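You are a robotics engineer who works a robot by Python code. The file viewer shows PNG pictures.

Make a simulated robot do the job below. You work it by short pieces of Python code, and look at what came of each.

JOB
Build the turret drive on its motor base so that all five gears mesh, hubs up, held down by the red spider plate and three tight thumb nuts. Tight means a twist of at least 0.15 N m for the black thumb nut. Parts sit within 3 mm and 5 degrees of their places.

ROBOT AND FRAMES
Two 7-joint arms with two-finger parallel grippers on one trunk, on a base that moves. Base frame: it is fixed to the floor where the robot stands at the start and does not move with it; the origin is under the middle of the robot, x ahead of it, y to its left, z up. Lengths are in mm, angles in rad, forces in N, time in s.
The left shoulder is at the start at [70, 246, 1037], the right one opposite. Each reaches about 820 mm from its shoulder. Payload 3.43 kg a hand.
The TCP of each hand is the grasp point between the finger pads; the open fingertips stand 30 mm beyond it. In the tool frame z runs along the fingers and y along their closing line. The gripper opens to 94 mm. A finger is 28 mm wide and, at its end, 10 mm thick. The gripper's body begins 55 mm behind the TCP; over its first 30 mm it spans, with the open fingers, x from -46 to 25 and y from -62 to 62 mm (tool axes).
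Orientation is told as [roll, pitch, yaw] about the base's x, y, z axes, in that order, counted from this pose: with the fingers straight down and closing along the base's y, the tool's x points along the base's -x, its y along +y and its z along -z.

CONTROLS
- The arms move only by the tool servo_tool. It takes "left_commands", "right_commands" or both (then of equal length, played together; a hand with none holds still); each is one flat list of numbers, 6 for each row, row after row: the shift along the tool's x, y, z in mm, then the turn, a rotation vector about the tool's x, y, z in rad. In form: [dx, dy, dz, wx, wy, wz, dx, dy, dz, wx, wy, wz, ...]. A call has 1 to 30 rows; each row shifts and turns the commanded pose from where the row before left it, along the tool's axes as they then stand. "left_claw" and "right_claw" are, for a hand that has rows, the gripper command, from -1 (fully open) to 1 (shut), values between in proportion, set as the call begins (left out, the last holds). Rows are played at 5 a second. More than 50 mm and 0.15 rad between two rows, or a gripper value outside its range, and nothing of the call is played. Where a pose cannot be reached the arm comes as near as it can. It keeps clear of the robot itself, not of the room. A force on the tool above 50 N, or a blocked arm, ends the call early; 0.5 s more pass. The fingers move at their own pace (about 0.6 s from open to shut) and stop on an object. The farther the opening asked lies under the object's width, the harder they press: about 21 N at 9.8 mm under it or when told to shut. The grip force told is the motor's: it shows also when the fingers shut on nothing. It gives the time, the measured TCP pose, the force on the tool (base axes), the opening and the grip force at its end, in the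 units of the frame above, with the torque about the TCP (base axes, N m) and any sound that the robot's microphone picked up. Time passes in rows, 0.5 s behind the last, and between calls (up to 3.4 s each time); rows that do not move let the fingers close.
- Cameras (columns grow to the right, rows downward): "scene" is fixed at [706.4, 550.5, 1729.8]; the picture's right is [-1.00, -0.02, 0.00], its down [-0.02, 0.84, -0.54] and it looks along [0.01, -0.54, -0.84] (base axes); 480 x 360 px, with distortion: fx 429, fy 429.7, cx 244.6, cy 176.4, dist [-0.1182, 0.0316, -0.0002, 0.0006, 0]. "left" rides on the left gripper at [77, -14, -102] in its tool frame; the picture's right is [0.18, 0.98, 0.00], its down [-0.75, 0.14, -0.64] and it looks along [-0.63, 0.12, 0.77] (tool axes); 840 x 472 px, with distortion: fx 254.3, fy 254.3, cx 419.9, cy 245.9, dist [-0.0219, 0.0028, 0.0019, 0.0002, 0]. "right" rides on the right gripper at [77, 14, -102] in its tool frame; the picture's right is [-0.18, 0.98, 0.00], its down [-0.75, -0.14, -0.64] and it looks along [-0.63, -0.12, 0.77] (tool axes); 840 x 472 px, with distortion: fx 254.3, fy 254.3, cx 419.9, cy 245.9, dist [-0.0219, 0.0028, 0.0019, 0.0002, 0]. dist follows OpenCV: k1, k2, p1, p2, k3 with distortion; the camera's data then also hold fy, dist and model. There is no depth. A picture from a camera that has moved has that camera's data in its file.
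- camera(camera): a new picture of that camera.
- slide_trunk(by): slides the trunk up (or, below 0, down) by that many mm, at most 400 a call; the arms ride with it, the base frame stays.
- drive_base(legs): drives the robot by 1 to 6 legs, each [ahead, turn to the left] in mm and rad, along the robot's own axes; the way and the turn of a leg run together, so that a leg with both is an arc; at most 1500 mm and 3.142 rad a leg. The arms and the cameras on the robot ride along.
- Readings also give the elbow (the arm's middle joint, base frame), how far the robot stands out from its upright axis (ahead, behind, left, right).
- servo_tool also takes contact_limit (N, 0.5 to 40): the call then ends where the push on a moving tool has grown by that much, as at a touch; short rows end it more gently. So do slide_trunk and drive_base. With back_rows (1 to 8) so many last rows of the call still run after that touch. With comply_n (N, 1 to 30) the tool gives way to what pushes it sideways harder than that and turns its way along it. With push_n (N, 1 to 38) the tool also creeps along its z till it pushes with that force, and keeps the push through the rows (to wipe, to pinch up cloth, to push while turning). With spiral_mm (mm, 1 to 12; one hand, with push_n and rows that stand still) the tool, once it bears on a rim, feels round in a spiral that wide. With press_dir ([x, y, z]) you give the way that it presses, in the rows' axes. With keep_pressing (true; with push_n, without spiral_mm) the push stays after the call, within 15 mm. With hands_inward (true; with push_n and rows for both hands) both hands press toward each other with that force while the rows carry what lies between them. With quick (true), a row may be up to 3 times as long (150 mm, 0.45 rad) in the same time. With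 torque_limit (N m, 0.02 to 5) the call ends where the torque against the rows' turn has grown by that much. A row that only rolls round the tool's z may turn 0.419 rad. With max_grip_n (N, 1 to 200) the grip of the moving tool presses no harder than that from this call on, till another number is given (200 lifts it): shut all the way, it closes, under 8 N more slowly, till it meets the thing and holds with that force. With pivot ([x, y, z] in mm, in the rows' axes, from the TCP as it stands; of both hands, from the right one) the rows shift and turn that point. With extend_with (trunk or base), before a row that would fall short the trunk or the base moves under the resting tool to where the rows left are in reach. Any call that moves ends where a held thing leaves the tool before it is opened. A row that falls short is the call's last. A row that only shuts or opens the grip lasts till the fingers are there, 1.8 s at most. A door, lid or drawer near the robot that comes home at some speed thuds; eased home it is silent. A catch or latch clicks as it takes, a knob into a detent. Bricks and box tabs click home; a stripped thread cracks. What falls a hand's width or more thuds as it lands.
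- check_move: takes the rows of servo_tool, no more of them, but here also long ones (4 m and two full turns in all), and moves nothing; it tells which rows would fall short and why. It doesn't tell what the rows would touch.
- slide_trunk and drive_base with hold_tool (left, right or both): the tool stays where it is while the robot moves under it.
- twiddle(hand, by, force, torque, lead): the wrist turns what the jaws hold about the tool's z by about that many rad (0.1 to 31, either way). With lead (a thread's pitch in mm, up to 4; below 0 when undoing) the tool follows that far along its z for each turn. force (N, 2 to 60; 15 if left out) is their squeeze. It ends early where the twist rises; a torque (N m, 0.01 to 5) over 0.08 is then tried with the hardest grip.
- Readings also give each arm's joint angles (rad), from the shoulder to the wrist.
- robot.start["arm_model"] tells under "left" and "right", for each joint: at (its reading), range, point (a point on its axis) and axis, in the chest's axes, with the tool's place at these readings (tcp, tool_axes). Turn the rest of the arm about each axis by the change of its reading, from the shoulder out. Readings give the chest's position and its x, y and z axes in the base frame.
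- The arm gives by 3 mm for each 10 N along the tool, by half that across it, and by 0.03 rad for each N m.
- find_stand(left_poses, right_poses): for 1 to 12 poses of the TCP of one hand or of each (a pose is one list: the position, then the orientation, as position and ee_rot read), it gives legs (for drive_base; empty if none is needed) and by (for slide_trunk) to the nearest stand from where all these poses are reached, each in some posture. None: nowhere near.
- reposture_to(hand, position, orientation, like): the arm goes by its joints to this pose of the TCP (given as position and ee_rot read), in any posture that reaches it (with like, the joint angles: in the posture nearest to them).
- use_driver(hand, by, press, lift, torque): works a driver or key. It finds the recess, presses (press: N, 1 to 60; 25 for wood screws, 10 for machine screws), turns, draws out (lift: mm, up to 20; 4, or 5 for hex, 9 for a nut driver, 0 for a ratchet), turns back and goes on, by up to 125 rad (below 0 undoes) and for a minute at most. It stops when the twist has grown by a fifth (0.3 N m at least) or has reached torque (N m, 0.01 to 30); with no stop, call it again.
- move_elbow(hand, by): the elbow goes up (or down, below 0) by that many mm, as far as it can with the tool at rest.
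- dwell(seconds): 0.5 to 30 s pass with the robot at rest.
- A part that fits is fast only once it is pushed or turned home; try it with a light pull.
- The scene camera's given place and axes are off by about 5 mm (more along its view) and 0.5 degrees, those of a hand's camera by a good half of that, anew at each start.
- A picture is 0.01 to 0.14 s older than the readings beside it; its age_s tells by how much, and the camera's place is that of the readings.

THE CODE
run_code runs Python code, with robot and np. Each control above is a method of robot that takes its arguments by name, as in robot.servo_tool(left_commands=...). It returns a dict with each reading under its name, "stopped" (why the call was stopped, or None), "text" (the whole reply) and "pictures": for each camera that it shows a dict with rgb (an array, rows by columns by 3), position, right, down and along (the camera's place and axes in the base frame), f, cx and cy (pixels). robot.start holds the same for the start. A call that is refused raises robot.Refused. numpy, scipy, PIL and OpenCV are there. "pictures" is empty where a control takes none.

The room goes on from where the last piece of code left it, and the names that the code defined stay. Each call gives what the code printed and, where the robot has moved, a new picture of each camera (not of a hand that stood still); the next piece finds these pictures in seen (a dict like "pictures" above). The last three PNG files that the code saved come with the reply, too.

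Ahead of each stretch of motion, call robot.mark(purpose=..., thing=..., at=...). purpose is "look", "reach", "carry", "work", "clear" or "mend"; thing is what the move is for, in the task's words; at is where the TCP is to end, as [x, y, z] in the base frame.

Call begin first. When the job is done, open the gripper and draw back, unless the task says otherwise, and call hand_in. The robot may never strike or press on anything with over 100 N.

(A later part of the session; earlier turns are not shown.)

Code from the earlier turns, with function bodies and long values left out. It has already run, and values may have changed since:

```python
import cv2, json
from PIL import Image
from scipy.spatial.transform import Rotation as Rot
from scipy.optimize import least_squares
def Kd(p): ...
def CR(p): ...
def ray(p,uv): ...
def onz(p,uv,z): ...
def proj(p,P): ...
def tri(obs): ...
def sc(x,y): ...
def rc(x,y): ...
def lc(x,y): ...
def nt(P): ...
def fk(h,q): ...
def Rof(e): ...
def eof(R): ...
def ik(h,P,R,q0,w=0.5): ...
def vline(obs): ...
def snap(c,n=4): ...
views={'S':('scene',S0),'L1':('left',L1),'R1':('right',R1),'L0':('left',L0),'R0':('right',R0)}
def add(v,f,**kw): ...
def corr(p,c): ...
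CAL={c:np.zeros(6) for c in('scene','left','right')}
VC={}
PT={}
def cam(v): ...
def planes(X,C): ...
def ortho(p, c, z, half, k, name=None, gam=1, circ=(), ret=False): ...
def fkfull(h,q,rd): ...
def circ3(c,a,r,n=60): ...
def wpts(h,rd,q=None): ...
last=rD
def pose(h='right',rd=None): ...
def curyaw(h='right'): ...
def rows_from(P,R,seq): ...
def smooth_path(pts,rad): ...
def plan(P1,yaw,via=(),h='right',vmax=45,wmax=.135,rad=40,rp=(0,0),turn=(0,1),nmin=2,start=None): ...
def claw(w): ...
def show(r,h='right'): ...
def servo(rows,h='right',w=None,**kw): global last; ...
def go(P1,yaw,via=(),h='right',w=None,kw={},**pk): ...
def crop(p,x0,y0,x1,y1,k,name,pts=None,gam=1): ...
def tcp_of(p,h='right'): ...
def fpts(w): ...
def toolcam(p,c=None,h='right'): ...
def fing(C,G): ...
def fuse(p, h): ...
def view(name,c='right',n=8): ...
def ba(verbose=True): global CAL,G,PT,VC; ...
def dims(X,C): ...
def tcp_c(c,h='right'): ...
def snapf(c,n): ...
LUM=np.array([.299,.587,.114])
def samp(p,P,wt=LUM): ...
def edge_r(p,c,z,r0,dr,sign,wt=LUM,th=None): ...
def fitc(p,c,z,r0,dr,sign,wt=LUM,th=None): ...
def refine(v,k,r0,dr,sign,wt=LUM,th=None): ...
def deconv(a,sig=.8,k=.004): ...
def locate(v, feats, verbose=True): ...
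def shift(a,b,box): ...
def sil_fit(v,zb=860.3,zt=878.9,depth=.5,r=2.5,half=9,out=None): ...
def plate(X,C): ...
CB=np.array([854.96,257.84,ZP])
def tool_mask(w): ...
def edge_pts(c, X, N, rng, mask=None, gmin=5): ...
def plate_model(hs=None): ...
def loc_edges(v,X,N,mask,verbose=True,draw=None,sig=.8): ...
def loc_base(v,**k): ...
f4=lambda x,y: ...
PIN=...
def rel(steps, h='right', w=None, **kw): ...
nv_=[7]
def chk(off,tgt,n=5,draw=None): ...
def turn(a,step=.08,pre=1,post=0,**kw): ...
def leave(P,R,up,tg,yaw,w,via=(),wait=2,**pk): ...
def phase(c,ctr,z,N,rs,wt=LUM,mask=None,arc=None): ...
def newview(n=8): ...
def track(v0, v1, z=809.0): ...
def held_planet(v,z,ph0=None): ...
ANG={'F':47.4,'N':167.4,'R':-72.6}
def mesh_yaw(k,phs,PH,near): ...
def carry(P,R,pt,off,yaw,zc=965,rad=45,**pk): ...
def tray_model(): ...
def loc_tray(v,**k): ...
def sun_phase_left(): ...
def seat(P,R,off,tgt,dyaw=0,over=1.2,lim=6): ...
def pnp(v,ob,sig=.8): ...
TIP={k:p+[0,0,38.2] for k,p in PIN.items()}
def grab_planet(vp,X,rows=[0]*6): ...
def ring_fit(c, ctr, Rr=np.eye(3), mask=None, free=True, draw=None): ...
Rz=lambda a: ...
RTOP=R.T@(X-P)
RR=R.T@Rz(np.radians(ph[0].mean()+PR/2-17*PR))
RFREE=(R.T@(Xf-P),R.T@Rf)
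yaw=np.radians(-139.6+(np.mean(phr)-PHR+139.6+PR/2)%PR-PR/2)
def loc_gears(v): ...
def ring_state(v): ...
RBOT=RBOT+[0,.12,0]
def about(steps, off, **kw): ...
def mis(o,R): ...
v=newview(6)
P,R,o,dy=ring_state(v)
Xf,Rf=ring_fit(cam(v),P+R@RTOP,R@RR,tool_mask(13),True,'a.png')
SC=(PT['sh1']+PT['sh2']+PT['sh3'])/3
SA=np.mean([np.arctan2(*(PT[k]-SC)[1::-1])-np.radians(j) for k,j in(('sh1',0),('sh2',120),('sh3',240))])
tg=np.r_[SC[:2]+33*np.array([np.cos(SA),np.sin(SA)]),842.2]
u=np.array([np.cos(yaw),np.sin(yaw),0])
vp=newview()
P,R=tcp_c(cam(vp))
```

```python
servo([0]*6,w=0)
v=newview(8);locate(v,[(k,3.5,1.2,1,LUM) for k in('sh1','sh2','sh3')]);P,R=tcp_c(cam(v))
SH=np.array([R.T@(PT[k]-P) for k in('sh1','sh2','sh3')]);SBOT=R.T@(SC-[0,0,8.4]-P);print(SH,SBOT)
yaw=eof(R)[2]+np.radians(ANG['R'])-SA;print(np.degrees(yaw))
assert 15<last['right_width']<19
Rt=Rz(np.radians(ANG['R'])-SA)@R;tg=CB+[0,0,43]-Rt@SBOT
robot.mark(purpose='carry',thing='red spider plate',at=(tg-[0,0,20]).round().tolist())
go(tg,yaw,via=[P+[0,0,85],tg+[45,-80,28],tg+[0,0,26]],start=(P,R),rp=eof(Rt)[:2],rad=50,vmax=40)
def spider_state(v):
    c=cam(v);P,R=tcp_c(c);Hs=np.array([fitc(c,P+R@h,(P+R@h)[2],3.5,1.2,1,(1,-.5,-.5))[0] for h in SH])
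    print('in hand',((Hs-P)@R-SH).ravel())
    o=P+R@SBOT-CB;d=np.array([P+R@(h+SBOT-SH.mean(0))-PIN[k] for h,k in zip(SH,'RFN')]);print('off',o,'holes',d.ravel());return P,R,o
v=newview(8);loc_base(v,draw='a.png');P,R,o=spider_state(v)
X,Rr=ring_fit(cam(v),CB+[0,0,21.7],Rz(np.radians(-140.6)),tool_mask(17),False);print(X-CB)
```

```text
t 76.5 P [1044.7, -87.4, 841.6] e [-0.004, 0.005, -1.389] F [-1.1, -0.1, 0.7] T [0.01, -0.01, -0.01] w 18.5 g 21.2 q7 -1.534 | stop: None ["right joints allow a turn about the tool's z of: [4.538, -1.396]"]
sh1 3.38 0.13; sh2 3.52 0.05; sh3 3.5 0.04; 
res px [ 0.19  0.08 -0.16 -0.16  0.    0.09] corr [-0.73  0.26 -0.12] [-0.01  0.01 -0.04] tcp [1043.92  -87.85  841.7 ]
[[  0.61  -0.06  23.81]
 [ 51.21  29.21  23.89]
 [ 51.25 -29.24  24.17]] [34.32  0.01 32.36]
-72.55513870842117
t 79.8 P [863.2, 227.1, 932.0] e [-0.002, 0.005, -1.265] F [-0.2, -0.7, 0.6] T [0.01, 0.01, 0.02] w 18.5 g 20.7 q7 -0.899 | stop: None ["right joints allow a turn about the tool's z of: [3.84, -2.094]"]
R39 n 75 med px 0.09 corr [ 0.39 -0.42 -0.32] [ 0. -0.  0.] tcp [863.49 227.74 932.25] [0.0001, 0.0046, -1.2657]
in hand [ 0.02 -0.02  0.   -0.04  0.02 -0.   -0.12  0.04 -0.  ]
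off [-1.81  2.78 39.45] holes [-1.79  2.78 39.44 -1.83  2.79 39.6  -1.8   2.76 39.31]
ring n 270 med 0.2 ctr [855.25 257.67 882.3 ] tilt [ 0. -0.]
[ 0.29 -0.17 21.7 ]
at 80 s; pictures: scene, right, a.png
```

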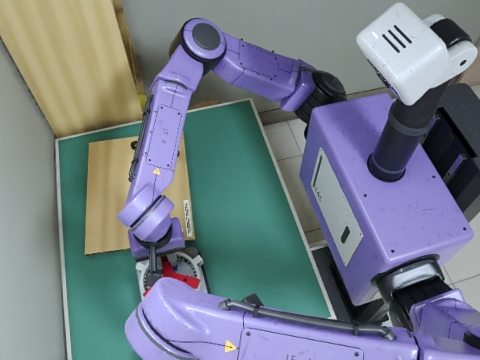

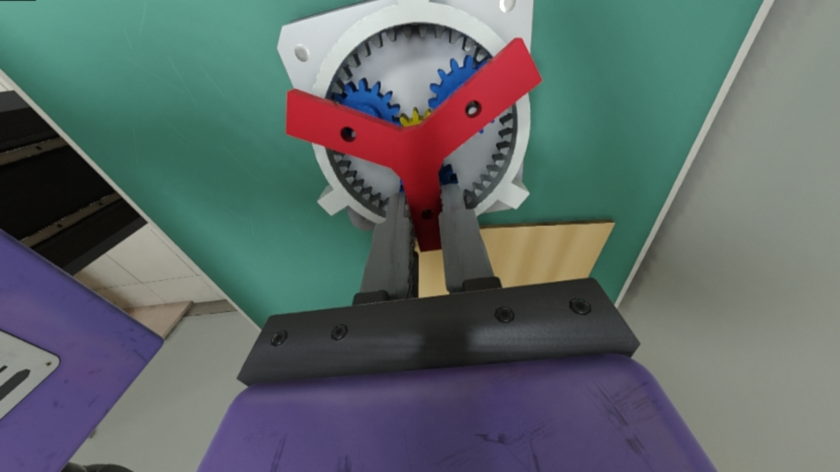

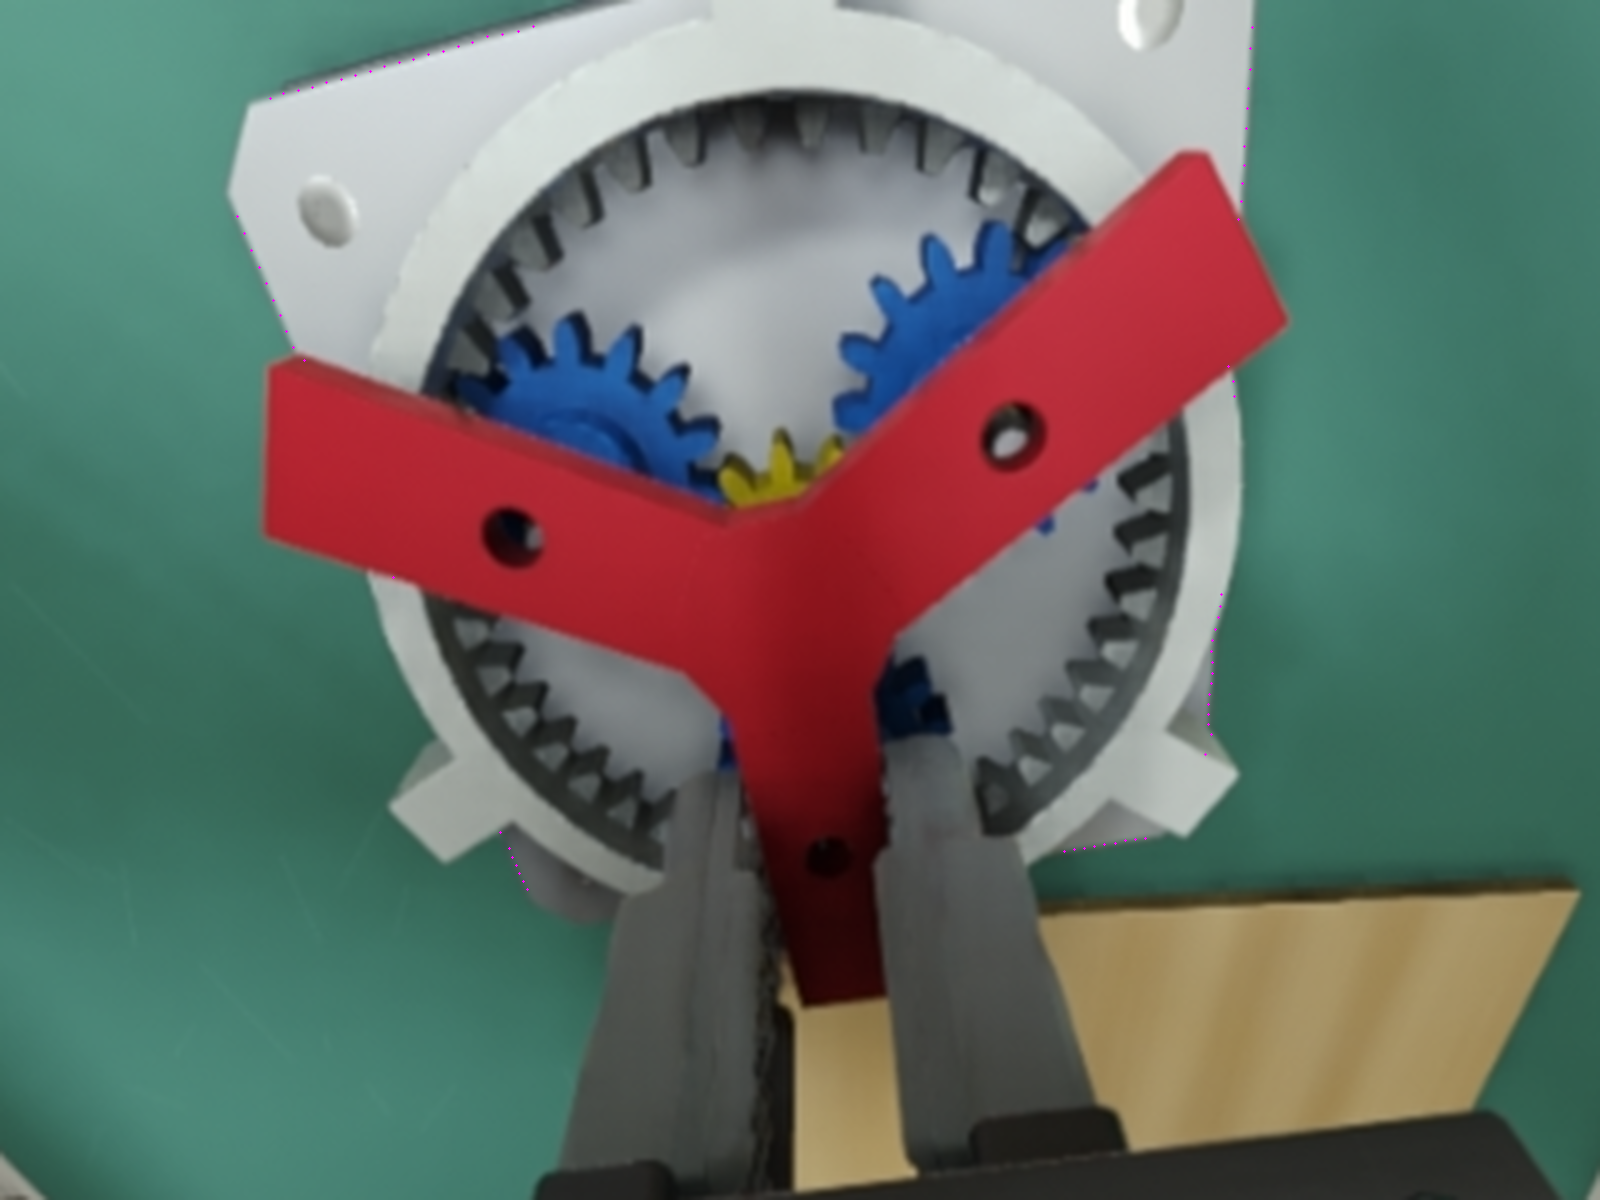

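```python
rel([(.85,-1.25,.2),(.85,-1.25,0)])
v=newview(6);loc_base(v,draw='a.png');P,R,o=spider_state(v)
if np.hypot(*o[:2])<1.3:
    rel([(-o[0]*.5,-o[1]*.5,-.3),(0,0,-.7),(0,0,-1),(0,0,-1.5)]+[(0,0,-(o[2]-25)/7)]*7,contact_limit=4)
    v=newview(6);loc_base(v,draw='a.png');P,R,o=spider_state(v)
```

```text
t 80.4 P [864.9, 227.1, 933.0] e [0.0, 0.003, -1.263] F [0.4, 1.0, -0.7] T [-0.03, -0.01, 0.05] w 18.5 g 20.8 q7 -0.908 | stop: None ["right joints allow a turn about the tool's z of: [3.84, -2.094]"]
R40 n 72 med px 0.11 corr [-0.02  0.32  0.38] [ 0.   -0.01  0.16] tcp [865.46 225.62 932.98] [0.0036, 0.0034, -1.2651]
in hand [ 0.07 -0.08 -0.   -0.01 -0.09 -0.   -0.05  0.09  0.  ]
off [ 0.26  0.65 40.13] holes [ 0.3   0.66 40.16  0.23  0.67 40.36  0.26  0.61 39.87]
t 83.0 P [865.6, 226.2, 917.1] e [-0.002, 0.005, -1.263] F [-0.1, -0.7, 1.2] T [0.04, 0.03, -0.02] w 18.5 g 20.8 q7 -0.883 | stop: None ["right joints allow a turn about the tool's z of: [3.84, -2.094]"]
R41 n 78 med px 0.18 corr [-0.2  -0.05  1.06] [-0.   -0.01  0.15] tcp [865.99 225.11 916.28] [0.0012, 0.0044, -1.2655]
in hand [-1.59 -0.57 -0.01 -0.36 -0.01 -0.   -0.5  -0.89 -0.  ]
off [ 0.72  0.15 23.48] holes [ 0.74  0.16 23.47  0.69  0.17 23.66  0.72  0.13 23.3 ]
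at 83 s; pictures: scene, right, a.png
```

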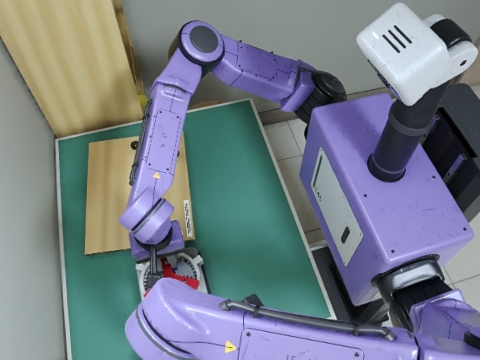

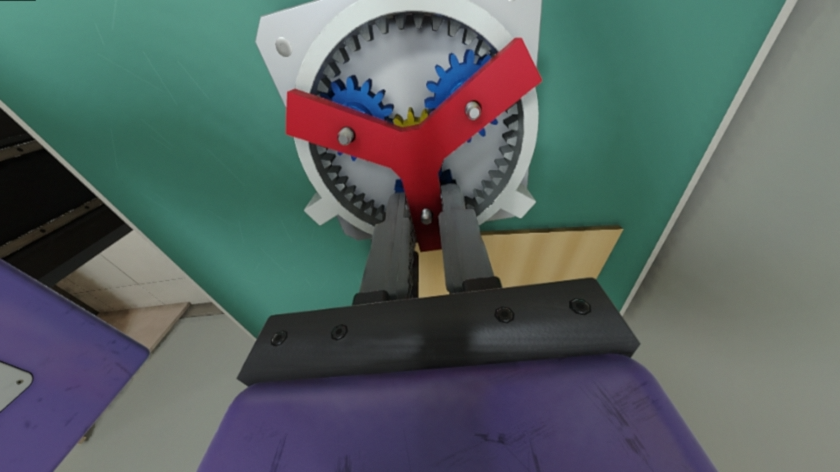

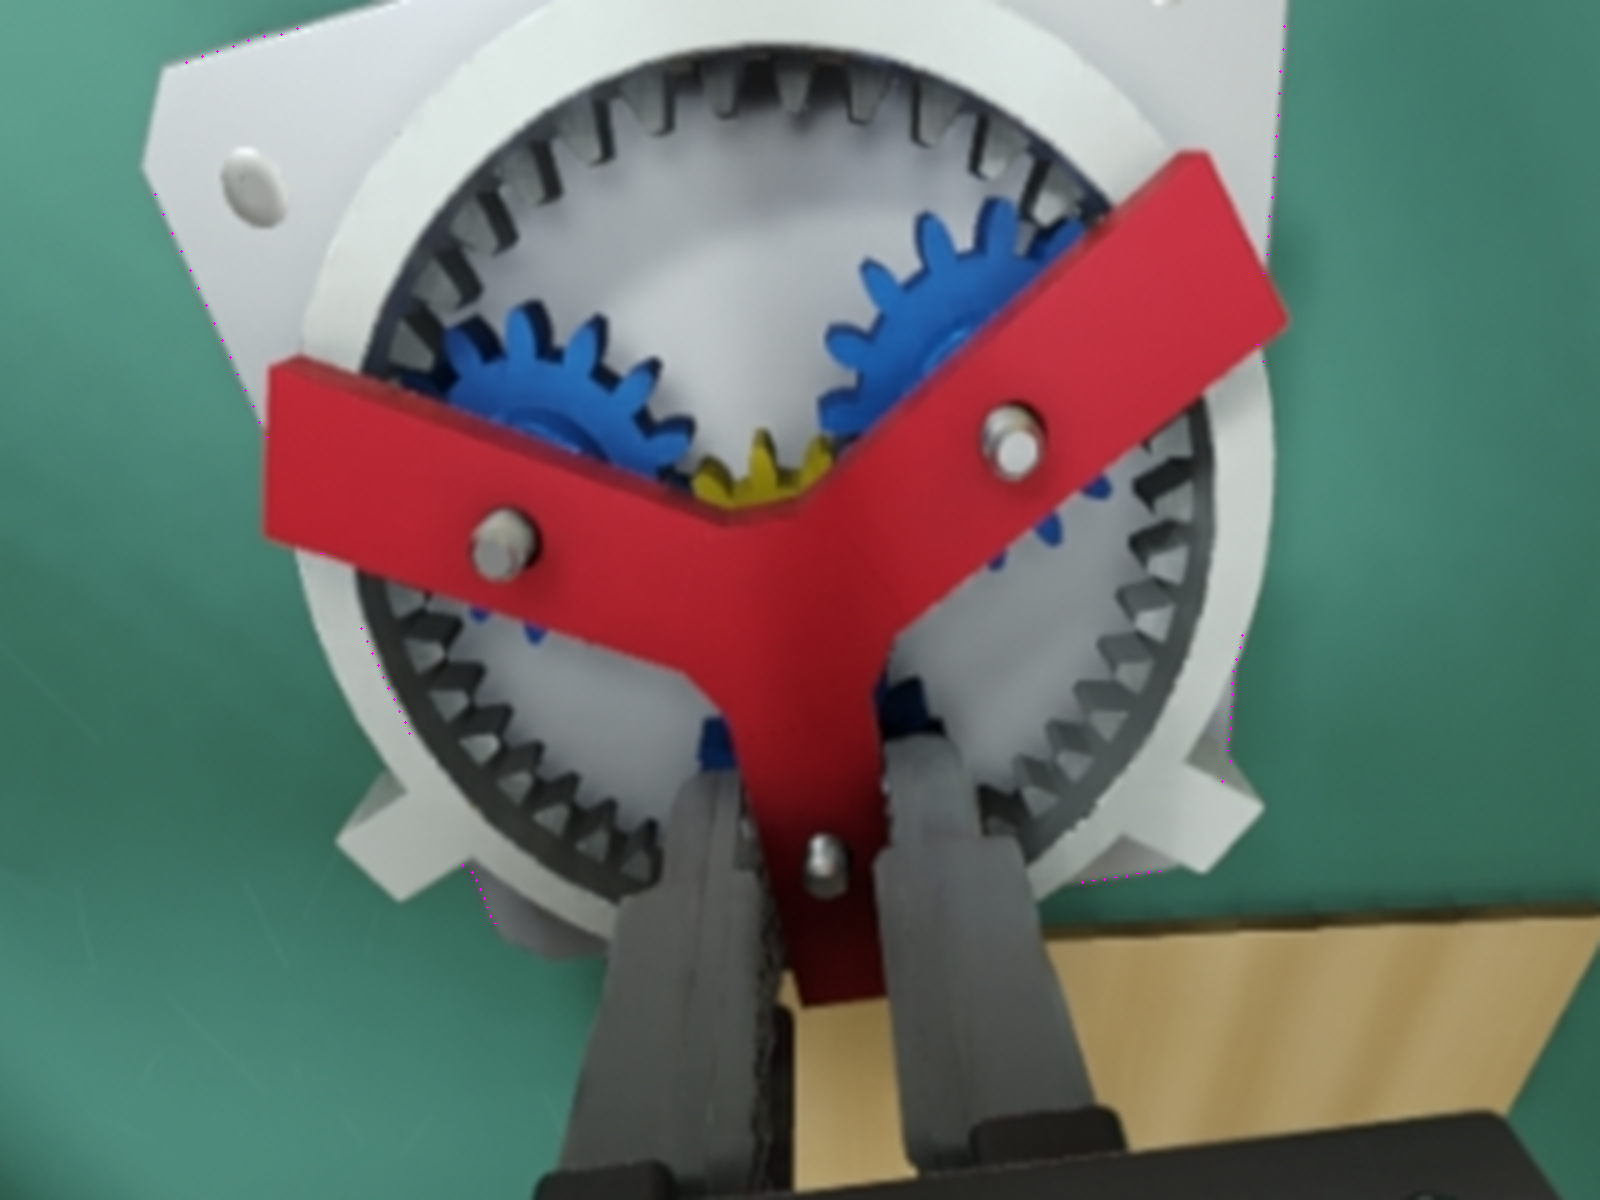

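```python
rel([(0,0,-1)]*3,contact_limit=4)
v=newview(6);loc_base(v);P,R,o=spider_state(v)
A_=[]
for vv in('R3','R2'):
    A_.append(np.hstack([ortho(cam(vv),PT[k],PT[k][2],20,12,gam=.5,circ=[(*PT[k][:2],rr) for rr in(3,4.5,13)]) for k in('n1','n2','n3')]))
Image.fromarray(np.vstack(A_)).save('a.png')
for k in('n1','n2','n3'):
    c=cam('R3');cd=np.degrees(np.arctan2(*(c['position']-PT[k])[1::-1]))
    print(k,PT[k],[(N,phase(c,PT[k],PT[k][2],N,(12.4,),(-1,-1,0),arc=(cd+90,cd+270))) for N in(12,)])
crop(views['R37'][1],150,205,280,310,9,'b.png',gam=.5);
```

```text
t 84.3 P [865.6, 226.2, 917.0] e [-0.002, 0.005, -1.265] F [-0.1, -0.7, 0.5] T [0.03, 0.04, 0.01] w 18.5 g 21.2 q7 -0.883 | stop: stopped in row 3 (right hand): the force on the tool changed by as much as was asked; the commanded pose now lies on the row's line, as far along as the tool got ["right joints allow a turn about the tool's z of: [3.84, -2.094]", "stopped in row 3 (right hand): the force on the tool changed by as much as was asked; the commanded pose now lies on the row's line, as far along as the tool got"]
R42 n 78 med px 0.19 corr [-0.07 -0.12  0.97] [-0.01 -0.02  0.02] tcp [866.09 225.22 916.22] [-0.0005, 0.0051, -1.265]
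in hand [-1.   -0.62 -0.   -0.4   0.   -0.   -0.55 -0.87 -0.  ]
off [ 0.74  0.26 23.44] holes [ 0.78  0.28 23.41  0.7   0.29 23.58  0.74  0.22 23.32]
n1 [1001.87 -130.57  821.63] [(12, (array([12.97]), array([24.12])))]
n2 [ 907.49 -147.83  821.65] [(12, (array([14.15]), array([39.13])))]
n3 [ 892.31 -106.28  821.68] [(12, (array([-12.87]), array([41.43])))]
at 84 s; pictures: scene, a.png, b.png
```

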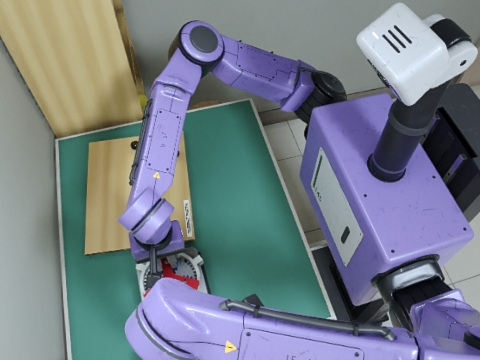

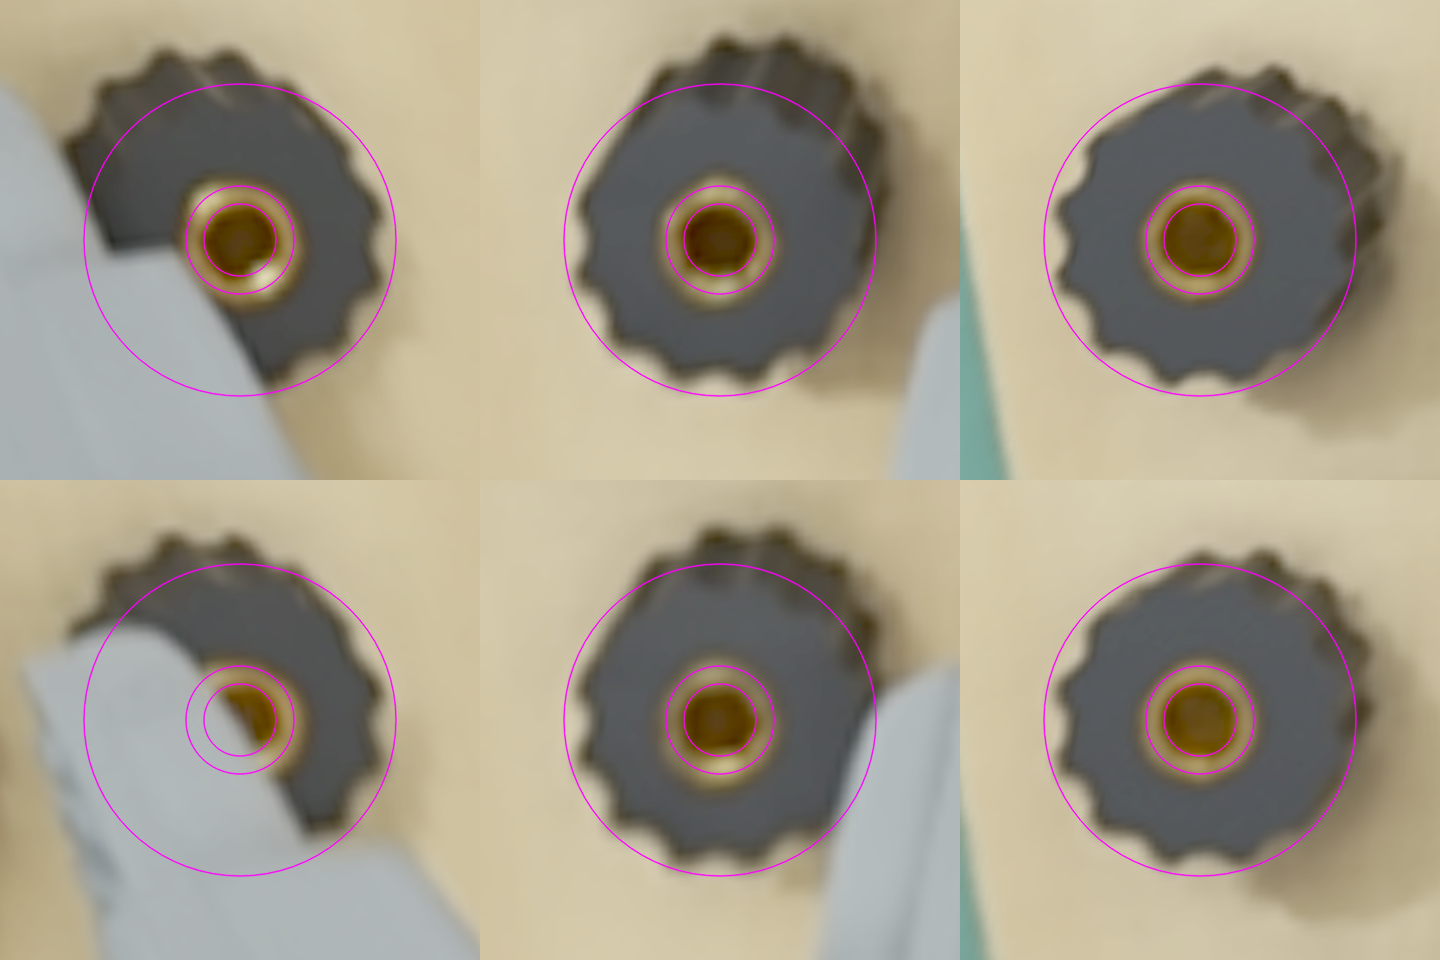

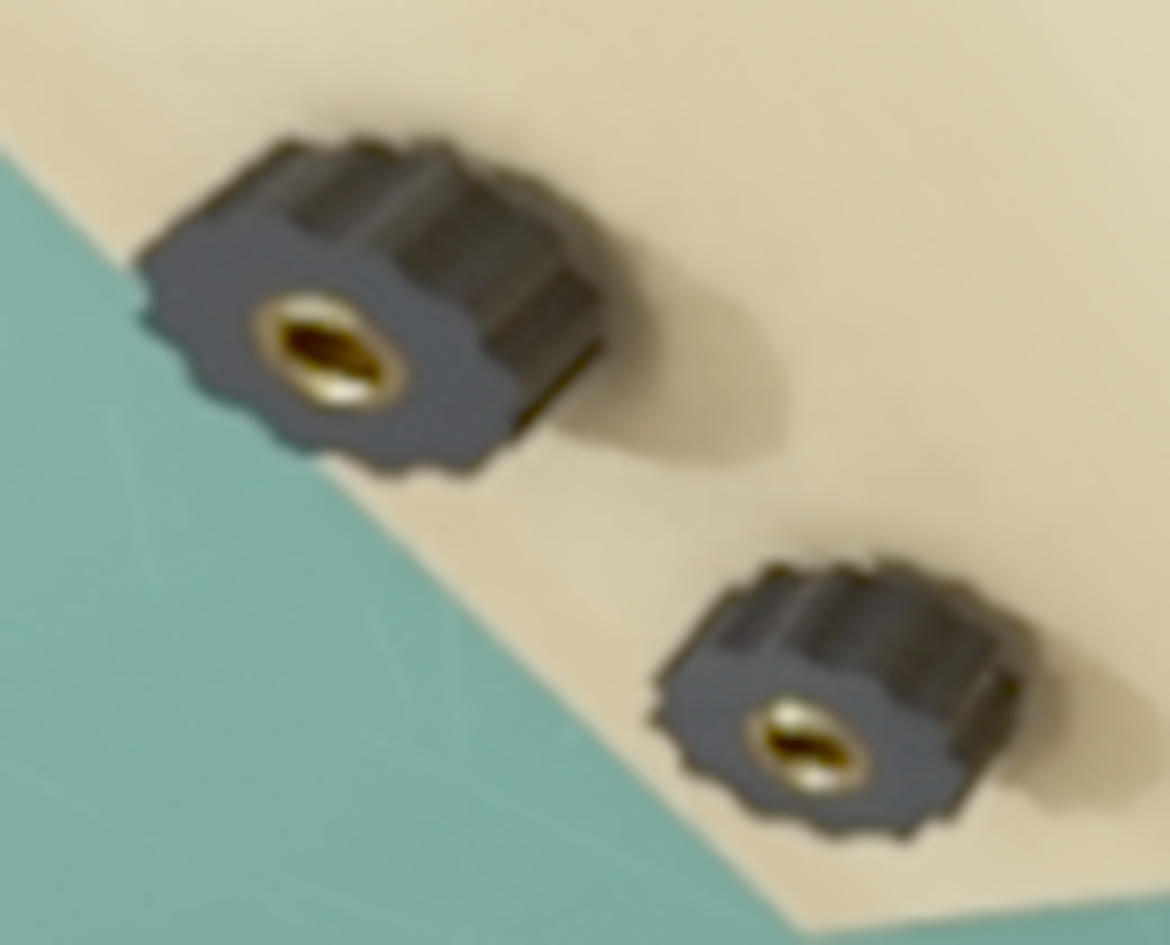

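```python
robot.mark(purpose='clear',thing='red spider plate',at=[865,226,945])
servo([0]*6,w=37)
vs_=newview(8);P,R=loc_base(vs_,draw='b.png')
NY={'n1':np.radians(-62),'n2':np.radians(-61),'n3':np.radians(-58)}
def to_nut(k,P,R,up=42,**pk):
    tg=np.r_[PT[k][:2],843.8]
    robot.mark(purpose='reach',thing='black thumb nut',at=tg.round().tolist())
    go(tg,NY[k],via=[P+[0,0,up],tg+[0,0,85]],start=(P,R),rad=40,**pk)
    vp=newview();P,R=loc_tray(vp)
    X,r_,e=fitc(cam(vp),PT[k],PT[k][2],4.7,1.3,-1,(1,.3,-1));print(X,r_,e,'in tool',R.T@(X-P))
    crop(views[vp][1],300,120,560,300,6,'a.png',proj(cam(vp),circ3(X,[0,0,1],r_)),gam=.7)
    return vp,X,P,R
vp,X,P,R=to_nut('n3',P,R)
crop(view('Lx','left',6),130,10,330,190,5,'c.png',gam=.7);
```

```text
t 84.8 P [865.7, 226.3, 916.9] e [-0.002, 0.005, -1.265] F [0.7, -0.4, -0.1] T [-0.01, 0.0, -0.02] w 37.5 g 0.0 q7 -0.883 | stop: None ["right joints allow a turn about the tool's z of: [3.84, -2.094]"]
R43 n 72 med px 0.22 corr [-0.09 -0.12  1.08] [-0.   -0.01  0.02] tcp [866.17 225.29 916.03] [-0.0006, 0.0052, -1.265]
t 87.8 P [891.2, -106.8, 845.6] e [-0.006, -0.005, -1.01] F [-0.1, 0.2, 0.6] T [0.0, -0.01, 0.03] w 37.5 g 0.2 q7 -1.728 | stop: None ["right joints allow a turn about the tool's z of: [4.712, -1.222]"]
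R44 n 108 med px 0.09 corr [-0.18  0.54 -0.33] [-0.    0.01 -0.02] tcp [ 890.84 -107.43  845.39] [-0.0042, -0.0059, -1.0103]
[ 892.78 -106.51  821.68] 4.782338576446229 0.14550903732249906 in tool [-0.11  2.23 23.7 ]
at 88 s; pictures: scene, right, b.png, a.png, c.png
```

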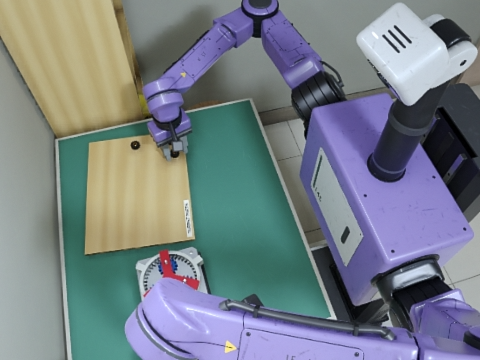

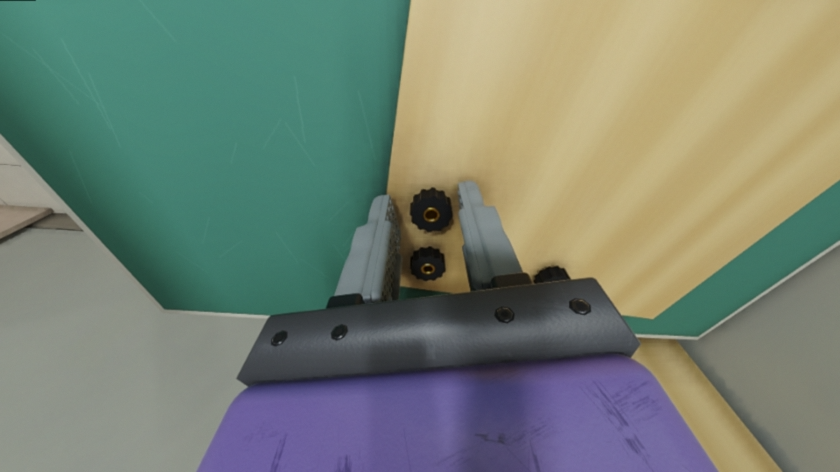

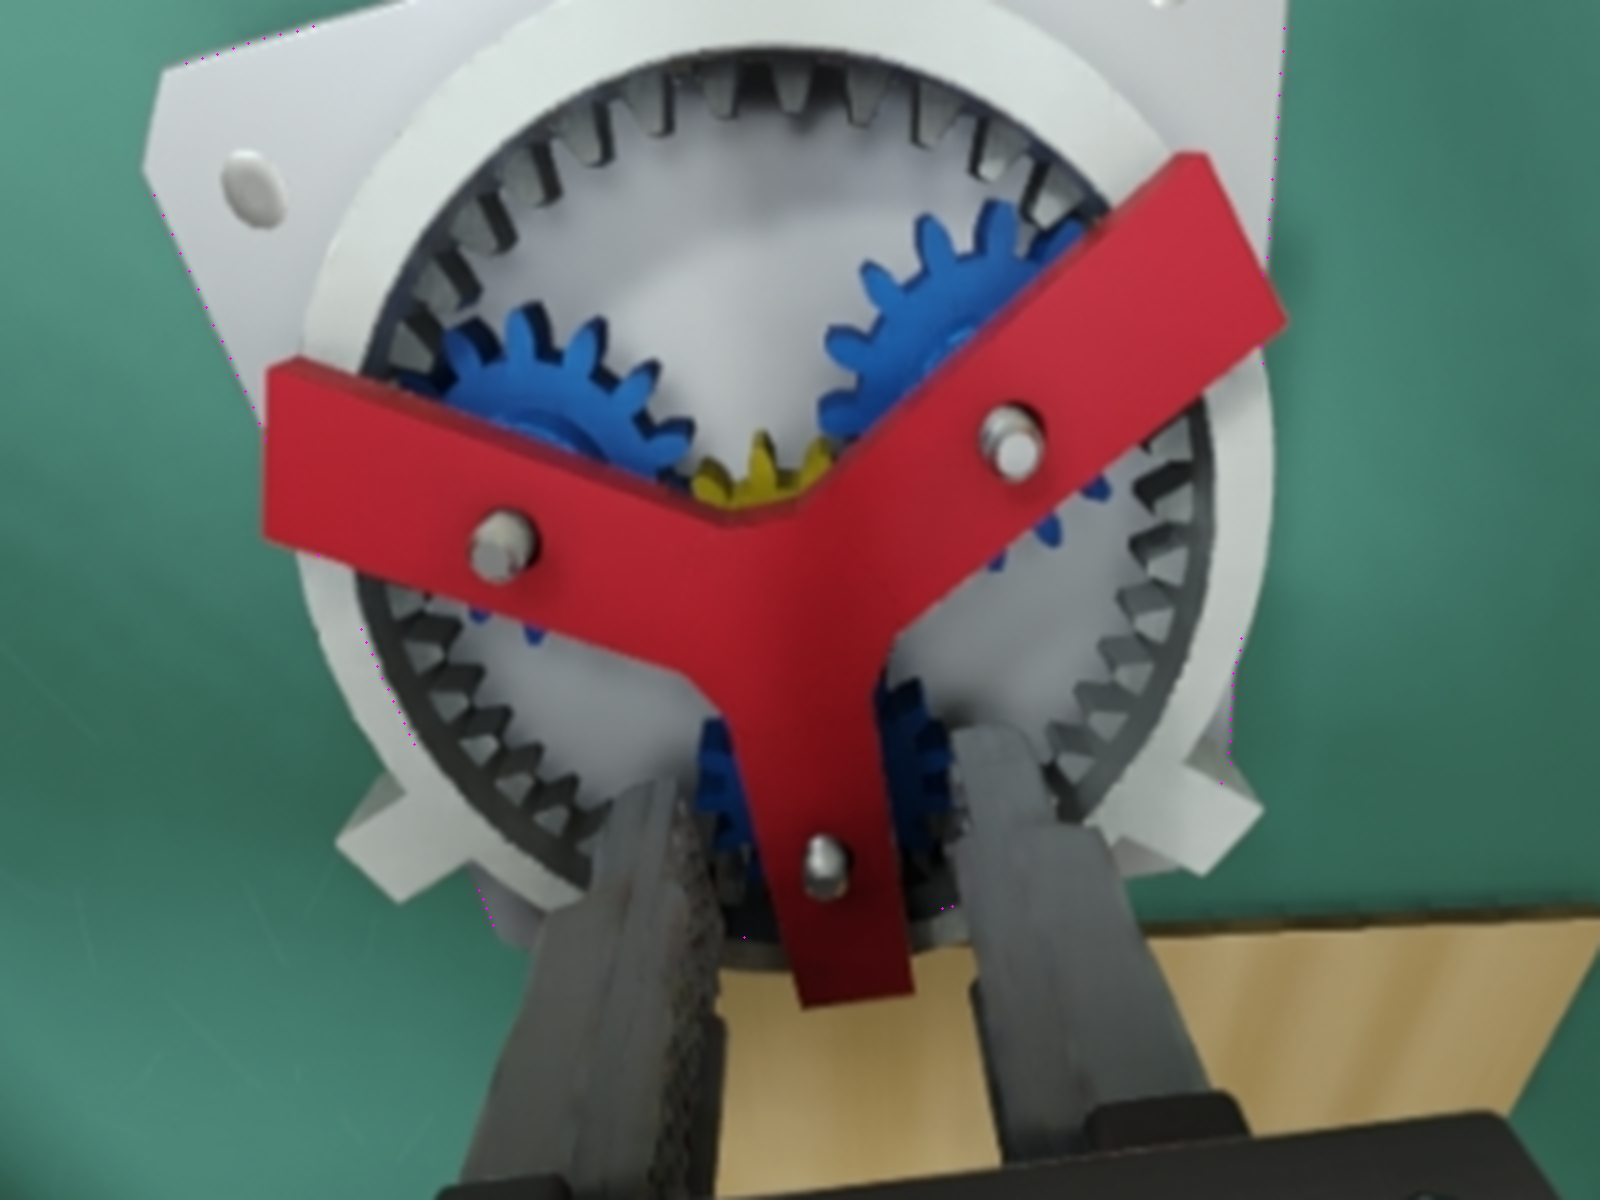

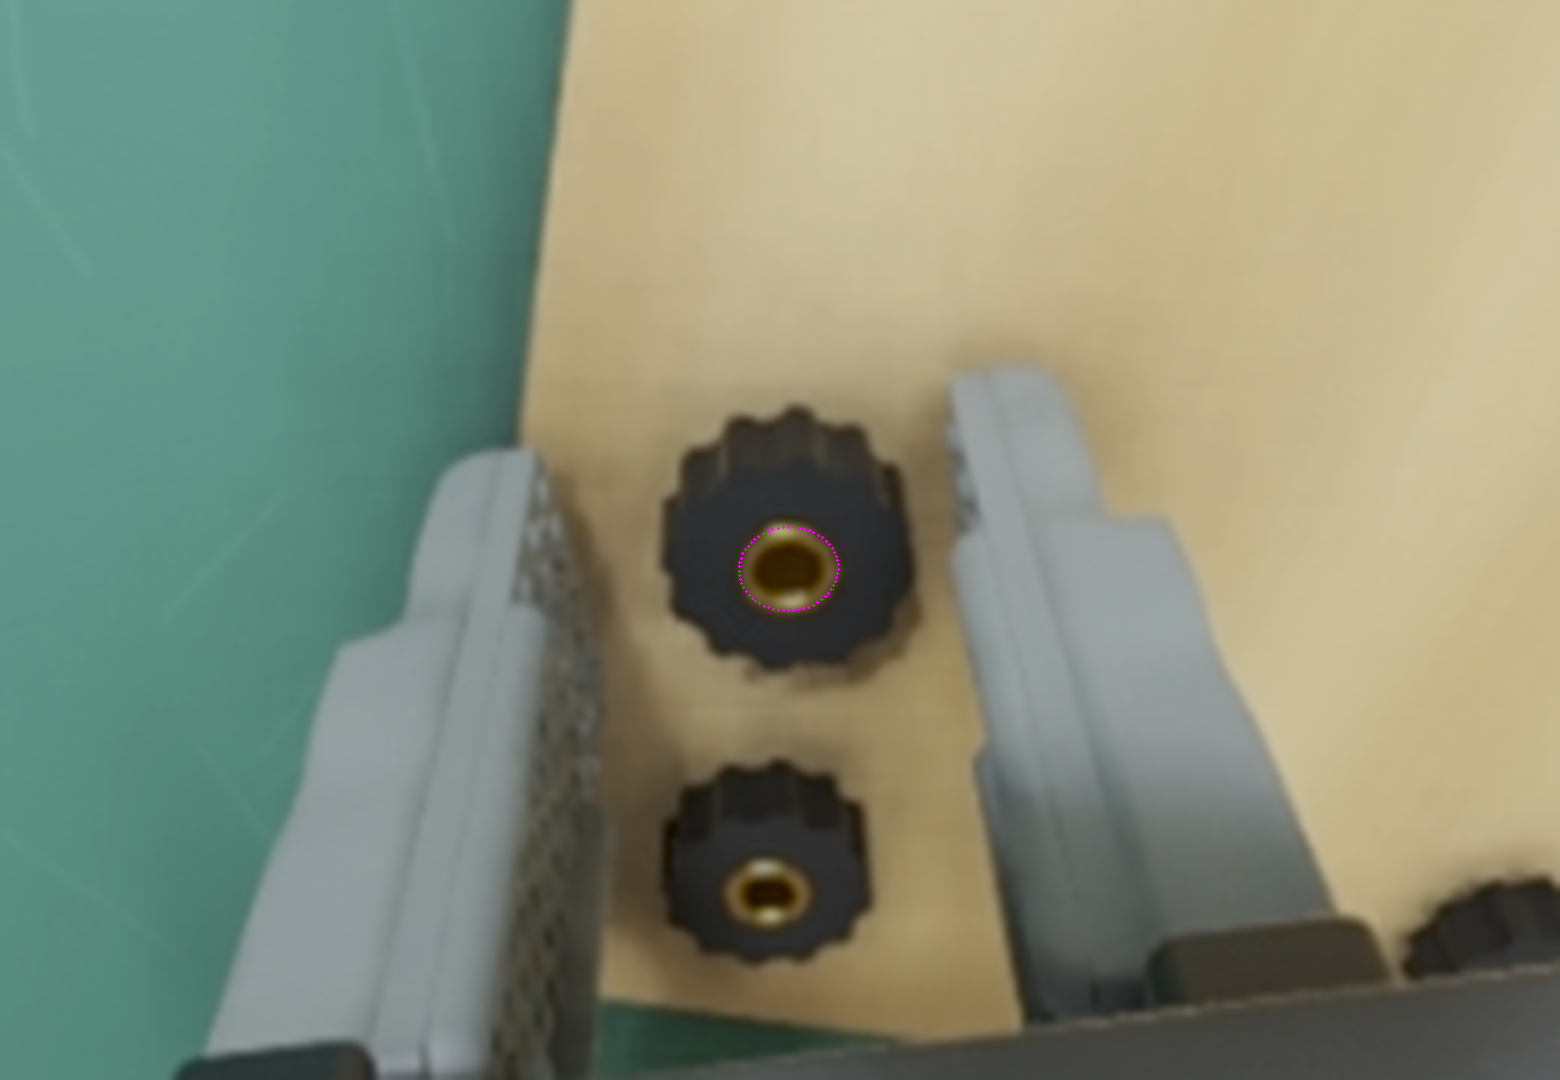

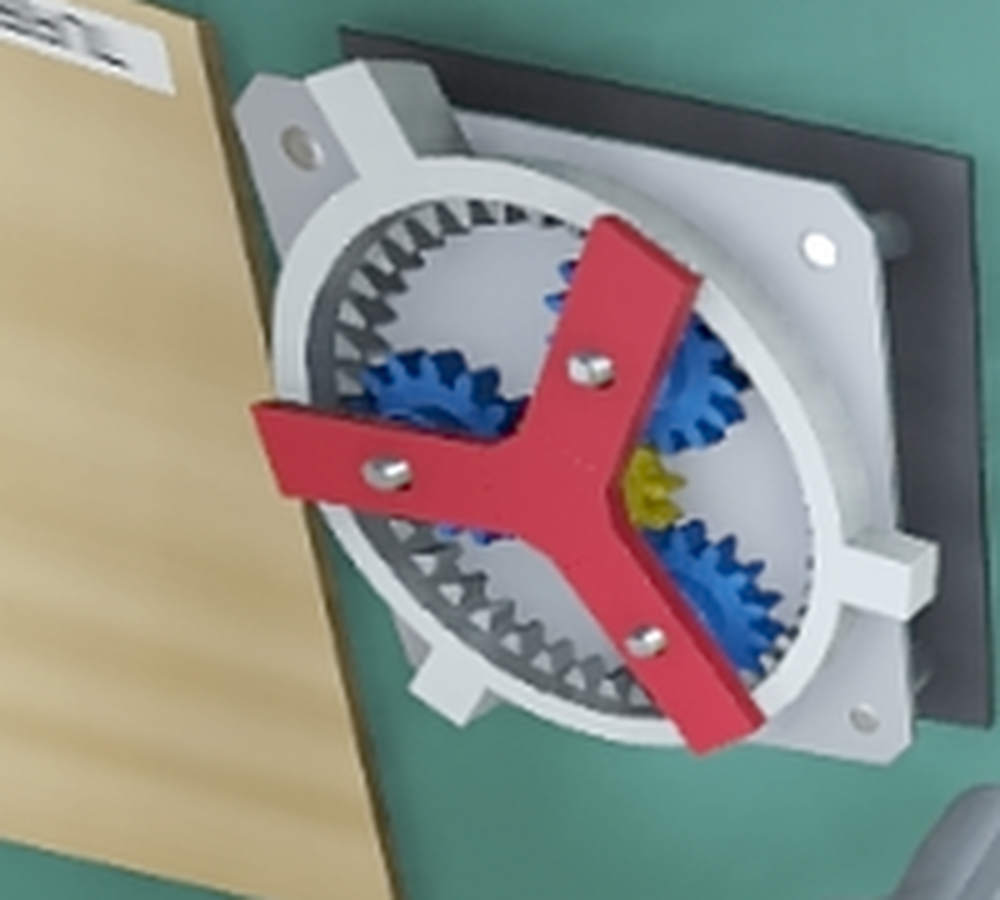

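```python
def spider_model(c,ctr,a0,hw,L,th=8.):
    X=[];N=[]
    for j in range(3):
        a=a0+j*2*np.pi/3;u=np.array([np.cos(a),np.sin(a),0]);t=np.array([-u[1],u[0],0])
        for sg in(1,-1):
            for r in np.arange(17,L-2,1.5): X.append(ctr+u*r+t*sg*hw);N.append(t*sg)
        for w in np.arange(-6,6.1,1.5): X.append(ctr+u*L+t*w);N.append(u)
    X,N=np.array(X),np.array(N);vis=((c['position']-X)*N).sum(1)>0;X[vis,2]-=th
    return X,N,vis
def redcam(c):
    c=dict(c);a=c['rgb'].astype(float);g=np.clip((a[...,1]+a[...,2])/2*1.0,0,255);c['rgb']=np.repeat(g[...,None],3,2);return c
def spider_fit(v,ctr,a0):
    c=cam(v);x=np.array([0,0,0,9.2,61.,8.]);m=tool_mask(views[v][1]['rd']['right_width'])
    def M(x):
        X,N,vis=spider_model(c,ctr,a0,9.2,61,x[5]);end=np.abs(((X-ctr)*N).sum(1))>30
        X=X+N*np.where(end,x[4]-61,x[3]-9.2)[:,None];return (X-ctr)@Rz(x[2]).T+ctr+[x[0],x[1],0],N
    for rng in(3,2):
        ok,E,n=edge_pts(c,*M(x),rng,m)
        r=least_squares(lambda x:((proj(c,M(x)[0][ok])-E[ok])*n[ok]).sum(1)/.3,x,loss='cauchy',x_scale='jac');x=r.x
    print(v,ok.sum(),np.median(np.abs(r.fun*.3)).round(2),x);return x
x=spider_fit('R37',SC,SA);SW=x[3:]
c=pnp('R43',[(TIP['N'],f4(493,560)),(TIP['F'],f4(1016,456)),(TIP['R'],f4(825,882)),(PT['B'],f4(253,189))]);print(tcp_c(c)[0])
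c0=corr(views['R43'][1],CAL['right']);VC['R43']=np.r_[CR(c0).T@(c['position']-c0['position']),Rot.from_matrix(CR(c0).T@CR(c)).as_rotvec()]
p_,r_=tcp_c(c);ZS=(p_+r_@SH.mean(0))[2];print('spider top',ZS)
x=spider_fit('R43',np.r_[CB[:2],ZS],np.radians(-72.6));SPC=np.r_[CB[:2]+x[:2],ZS];SPA=np.radians(-72.6)+x[2];SW=x[3:]
DONE=[]
def loc_asm(v,held=True,**k):
    c=cam(v);m=tool_mask(views[v][1]['rd']['right_width']);P,R=tcp_c(c)
    def fill(m,Q): cv2.fillConvexPoly(m,cv2.convexHull(proj(c,Q).clip(-2000,2000).round().astype(np.int32)),1)
    if held: fill(m,np.r_[circ3(P+R@[0,0,21],[0,0,1],14),circ3(P+R@[0,0,37],[0,0,1],14)])
    for kk in DONE: fill(m,np.r_[circ3(PIN[kk]+[0,0,32],[0,0,1],14),circ3(PIN[kk]+[0,0,45],[0,0,1],14)])
    X,N,_=spider_model(c,SPC,SPA,*SW)
    m2=m.copy();fill(m2,np.r_[circ3(CB,[0,0,1],65),circ3(CB+[0,0,24],[0,0,1],65)])
    Xp,Np=plate_model();uv=proj(c,Xp);ok=(m2[uv[:,1].clip(0,471).astype(int),uv[:,0].clip(0,839).astype(int)]==0)&(((c['position']-Xp)*Np).sum(1)<5)
    return loc_edges(v,np.r_[X,Xp[ok]],np.r_[N,Np[ok]],m,**k)
def grab_nut(vp,X):
    P0_,R0_=tcp_c(cam(vp));d=R0_.T@(X-P0_)
    servo([0,d[1]*.6,0,0,0,0],w=0)
    v=newview(8);P,R=track(vp,v)
    Xn,r_,e=fitc(cam(v),P+R@[d[0],0,d[2]],X[2],4.7,1.5,-1,(1,.3,-1));print(r_,e,'in tool',R.T@(Xn-P))
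    return P,R,R.T@(Xn-[0,0,12.3]-P)
def carry_nut(P,R,k,off,yaw=.25):
    robot.mark(purpose='carry',thing='black thumb nut',at=(TIP[k]+[0,0,off[2]]).round().tolist())
    tg=TIP[k]+[0,0,6]-Rof([0,0,yaw])@off;u=(tg-P)*[1,1,0];u/=np.linalg.norm(u)
    go(tg,yaw,via=[P+[0,0,70],tg-95*u+[0,0,28],tg+[0,0,26]],start=(P,Rof([0,0,eof(R)[2]])),rad=45,turn=(.12,.9))
    return nut_state(k,off)
def nut_state(k,off):
    v=newview(6);P,R=loc_asm(v,draw='a.png');o=P+R@off-TIP[k];print('nut bottom - stud tip',o);return v,P,R,o
P,R,NB=grab_nut(vp,X)
assert 20<last['right_width']<26
v,P,R,o=carry_nut(P,R,'F',NB)
crop(view('Lx','left',6),170,50,330,190,6,'c.png',gam=.7);
```

```text
R37 181 0.1 [ 0.11  0.07 -0.    9.45 61.67  7.47]
res [-0.13 -0.58 -0.08 -0.52 -0.21  0.8   0.4   0.51] corr [-0.33 -0.4   1.09] [-0.07  0.04  0.  ]
[866.04 225.38 915.94]
spider top 892.1185772659593
R43 188 0.27 [ 0.63  0.49  0.    9.65 61.61  7.92]
t 88.5 P [892.3, -106.3, 844.4] e [-0.003, -0.004, -1.013] F [-0.1, 0.4, -0.7] T [-0.02, -0.03, -0.01] w 23.6 g 21.3 q7 -1.721 | stop: None ["right joints allow a turn about the tool's z of: [4.712, -1.222]"]
R45 n 106 med px 0.1 corr [-0.07 -0.06  0.05] [-0.01  0.01 -0.01] tcp [ 892.18 -106.94  844.72] [-0.0029, -0.005, -1.0125]
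4.769894025152167 0.15259501482918117 in tool [-0.03 -0.01 23.04]
t 92.1 P [878.2, 283.4, 938.0] e [-0.002, 0.0, 0.249] F [0.0, 0.3, -0.4] T [0.01, -0.01, -0.01] w 23.4 g 21.4 q7 -2.492 | stop: None ["right joints allow a turn about the tool's z of: [5.585, -0.349]"]
R46 n 200 med px 0.2 corr [-0.09  1.13  0.68] [ 0.38 -0.01  0.01] tcp [877.52 282.78 937.74] [-0.0002, 0.0057, 0.2481]
nut bottom - stud tip [-0.52  0.05  3.6 ]
at 92 s; pictures: scene, right, a.png, c.png
```

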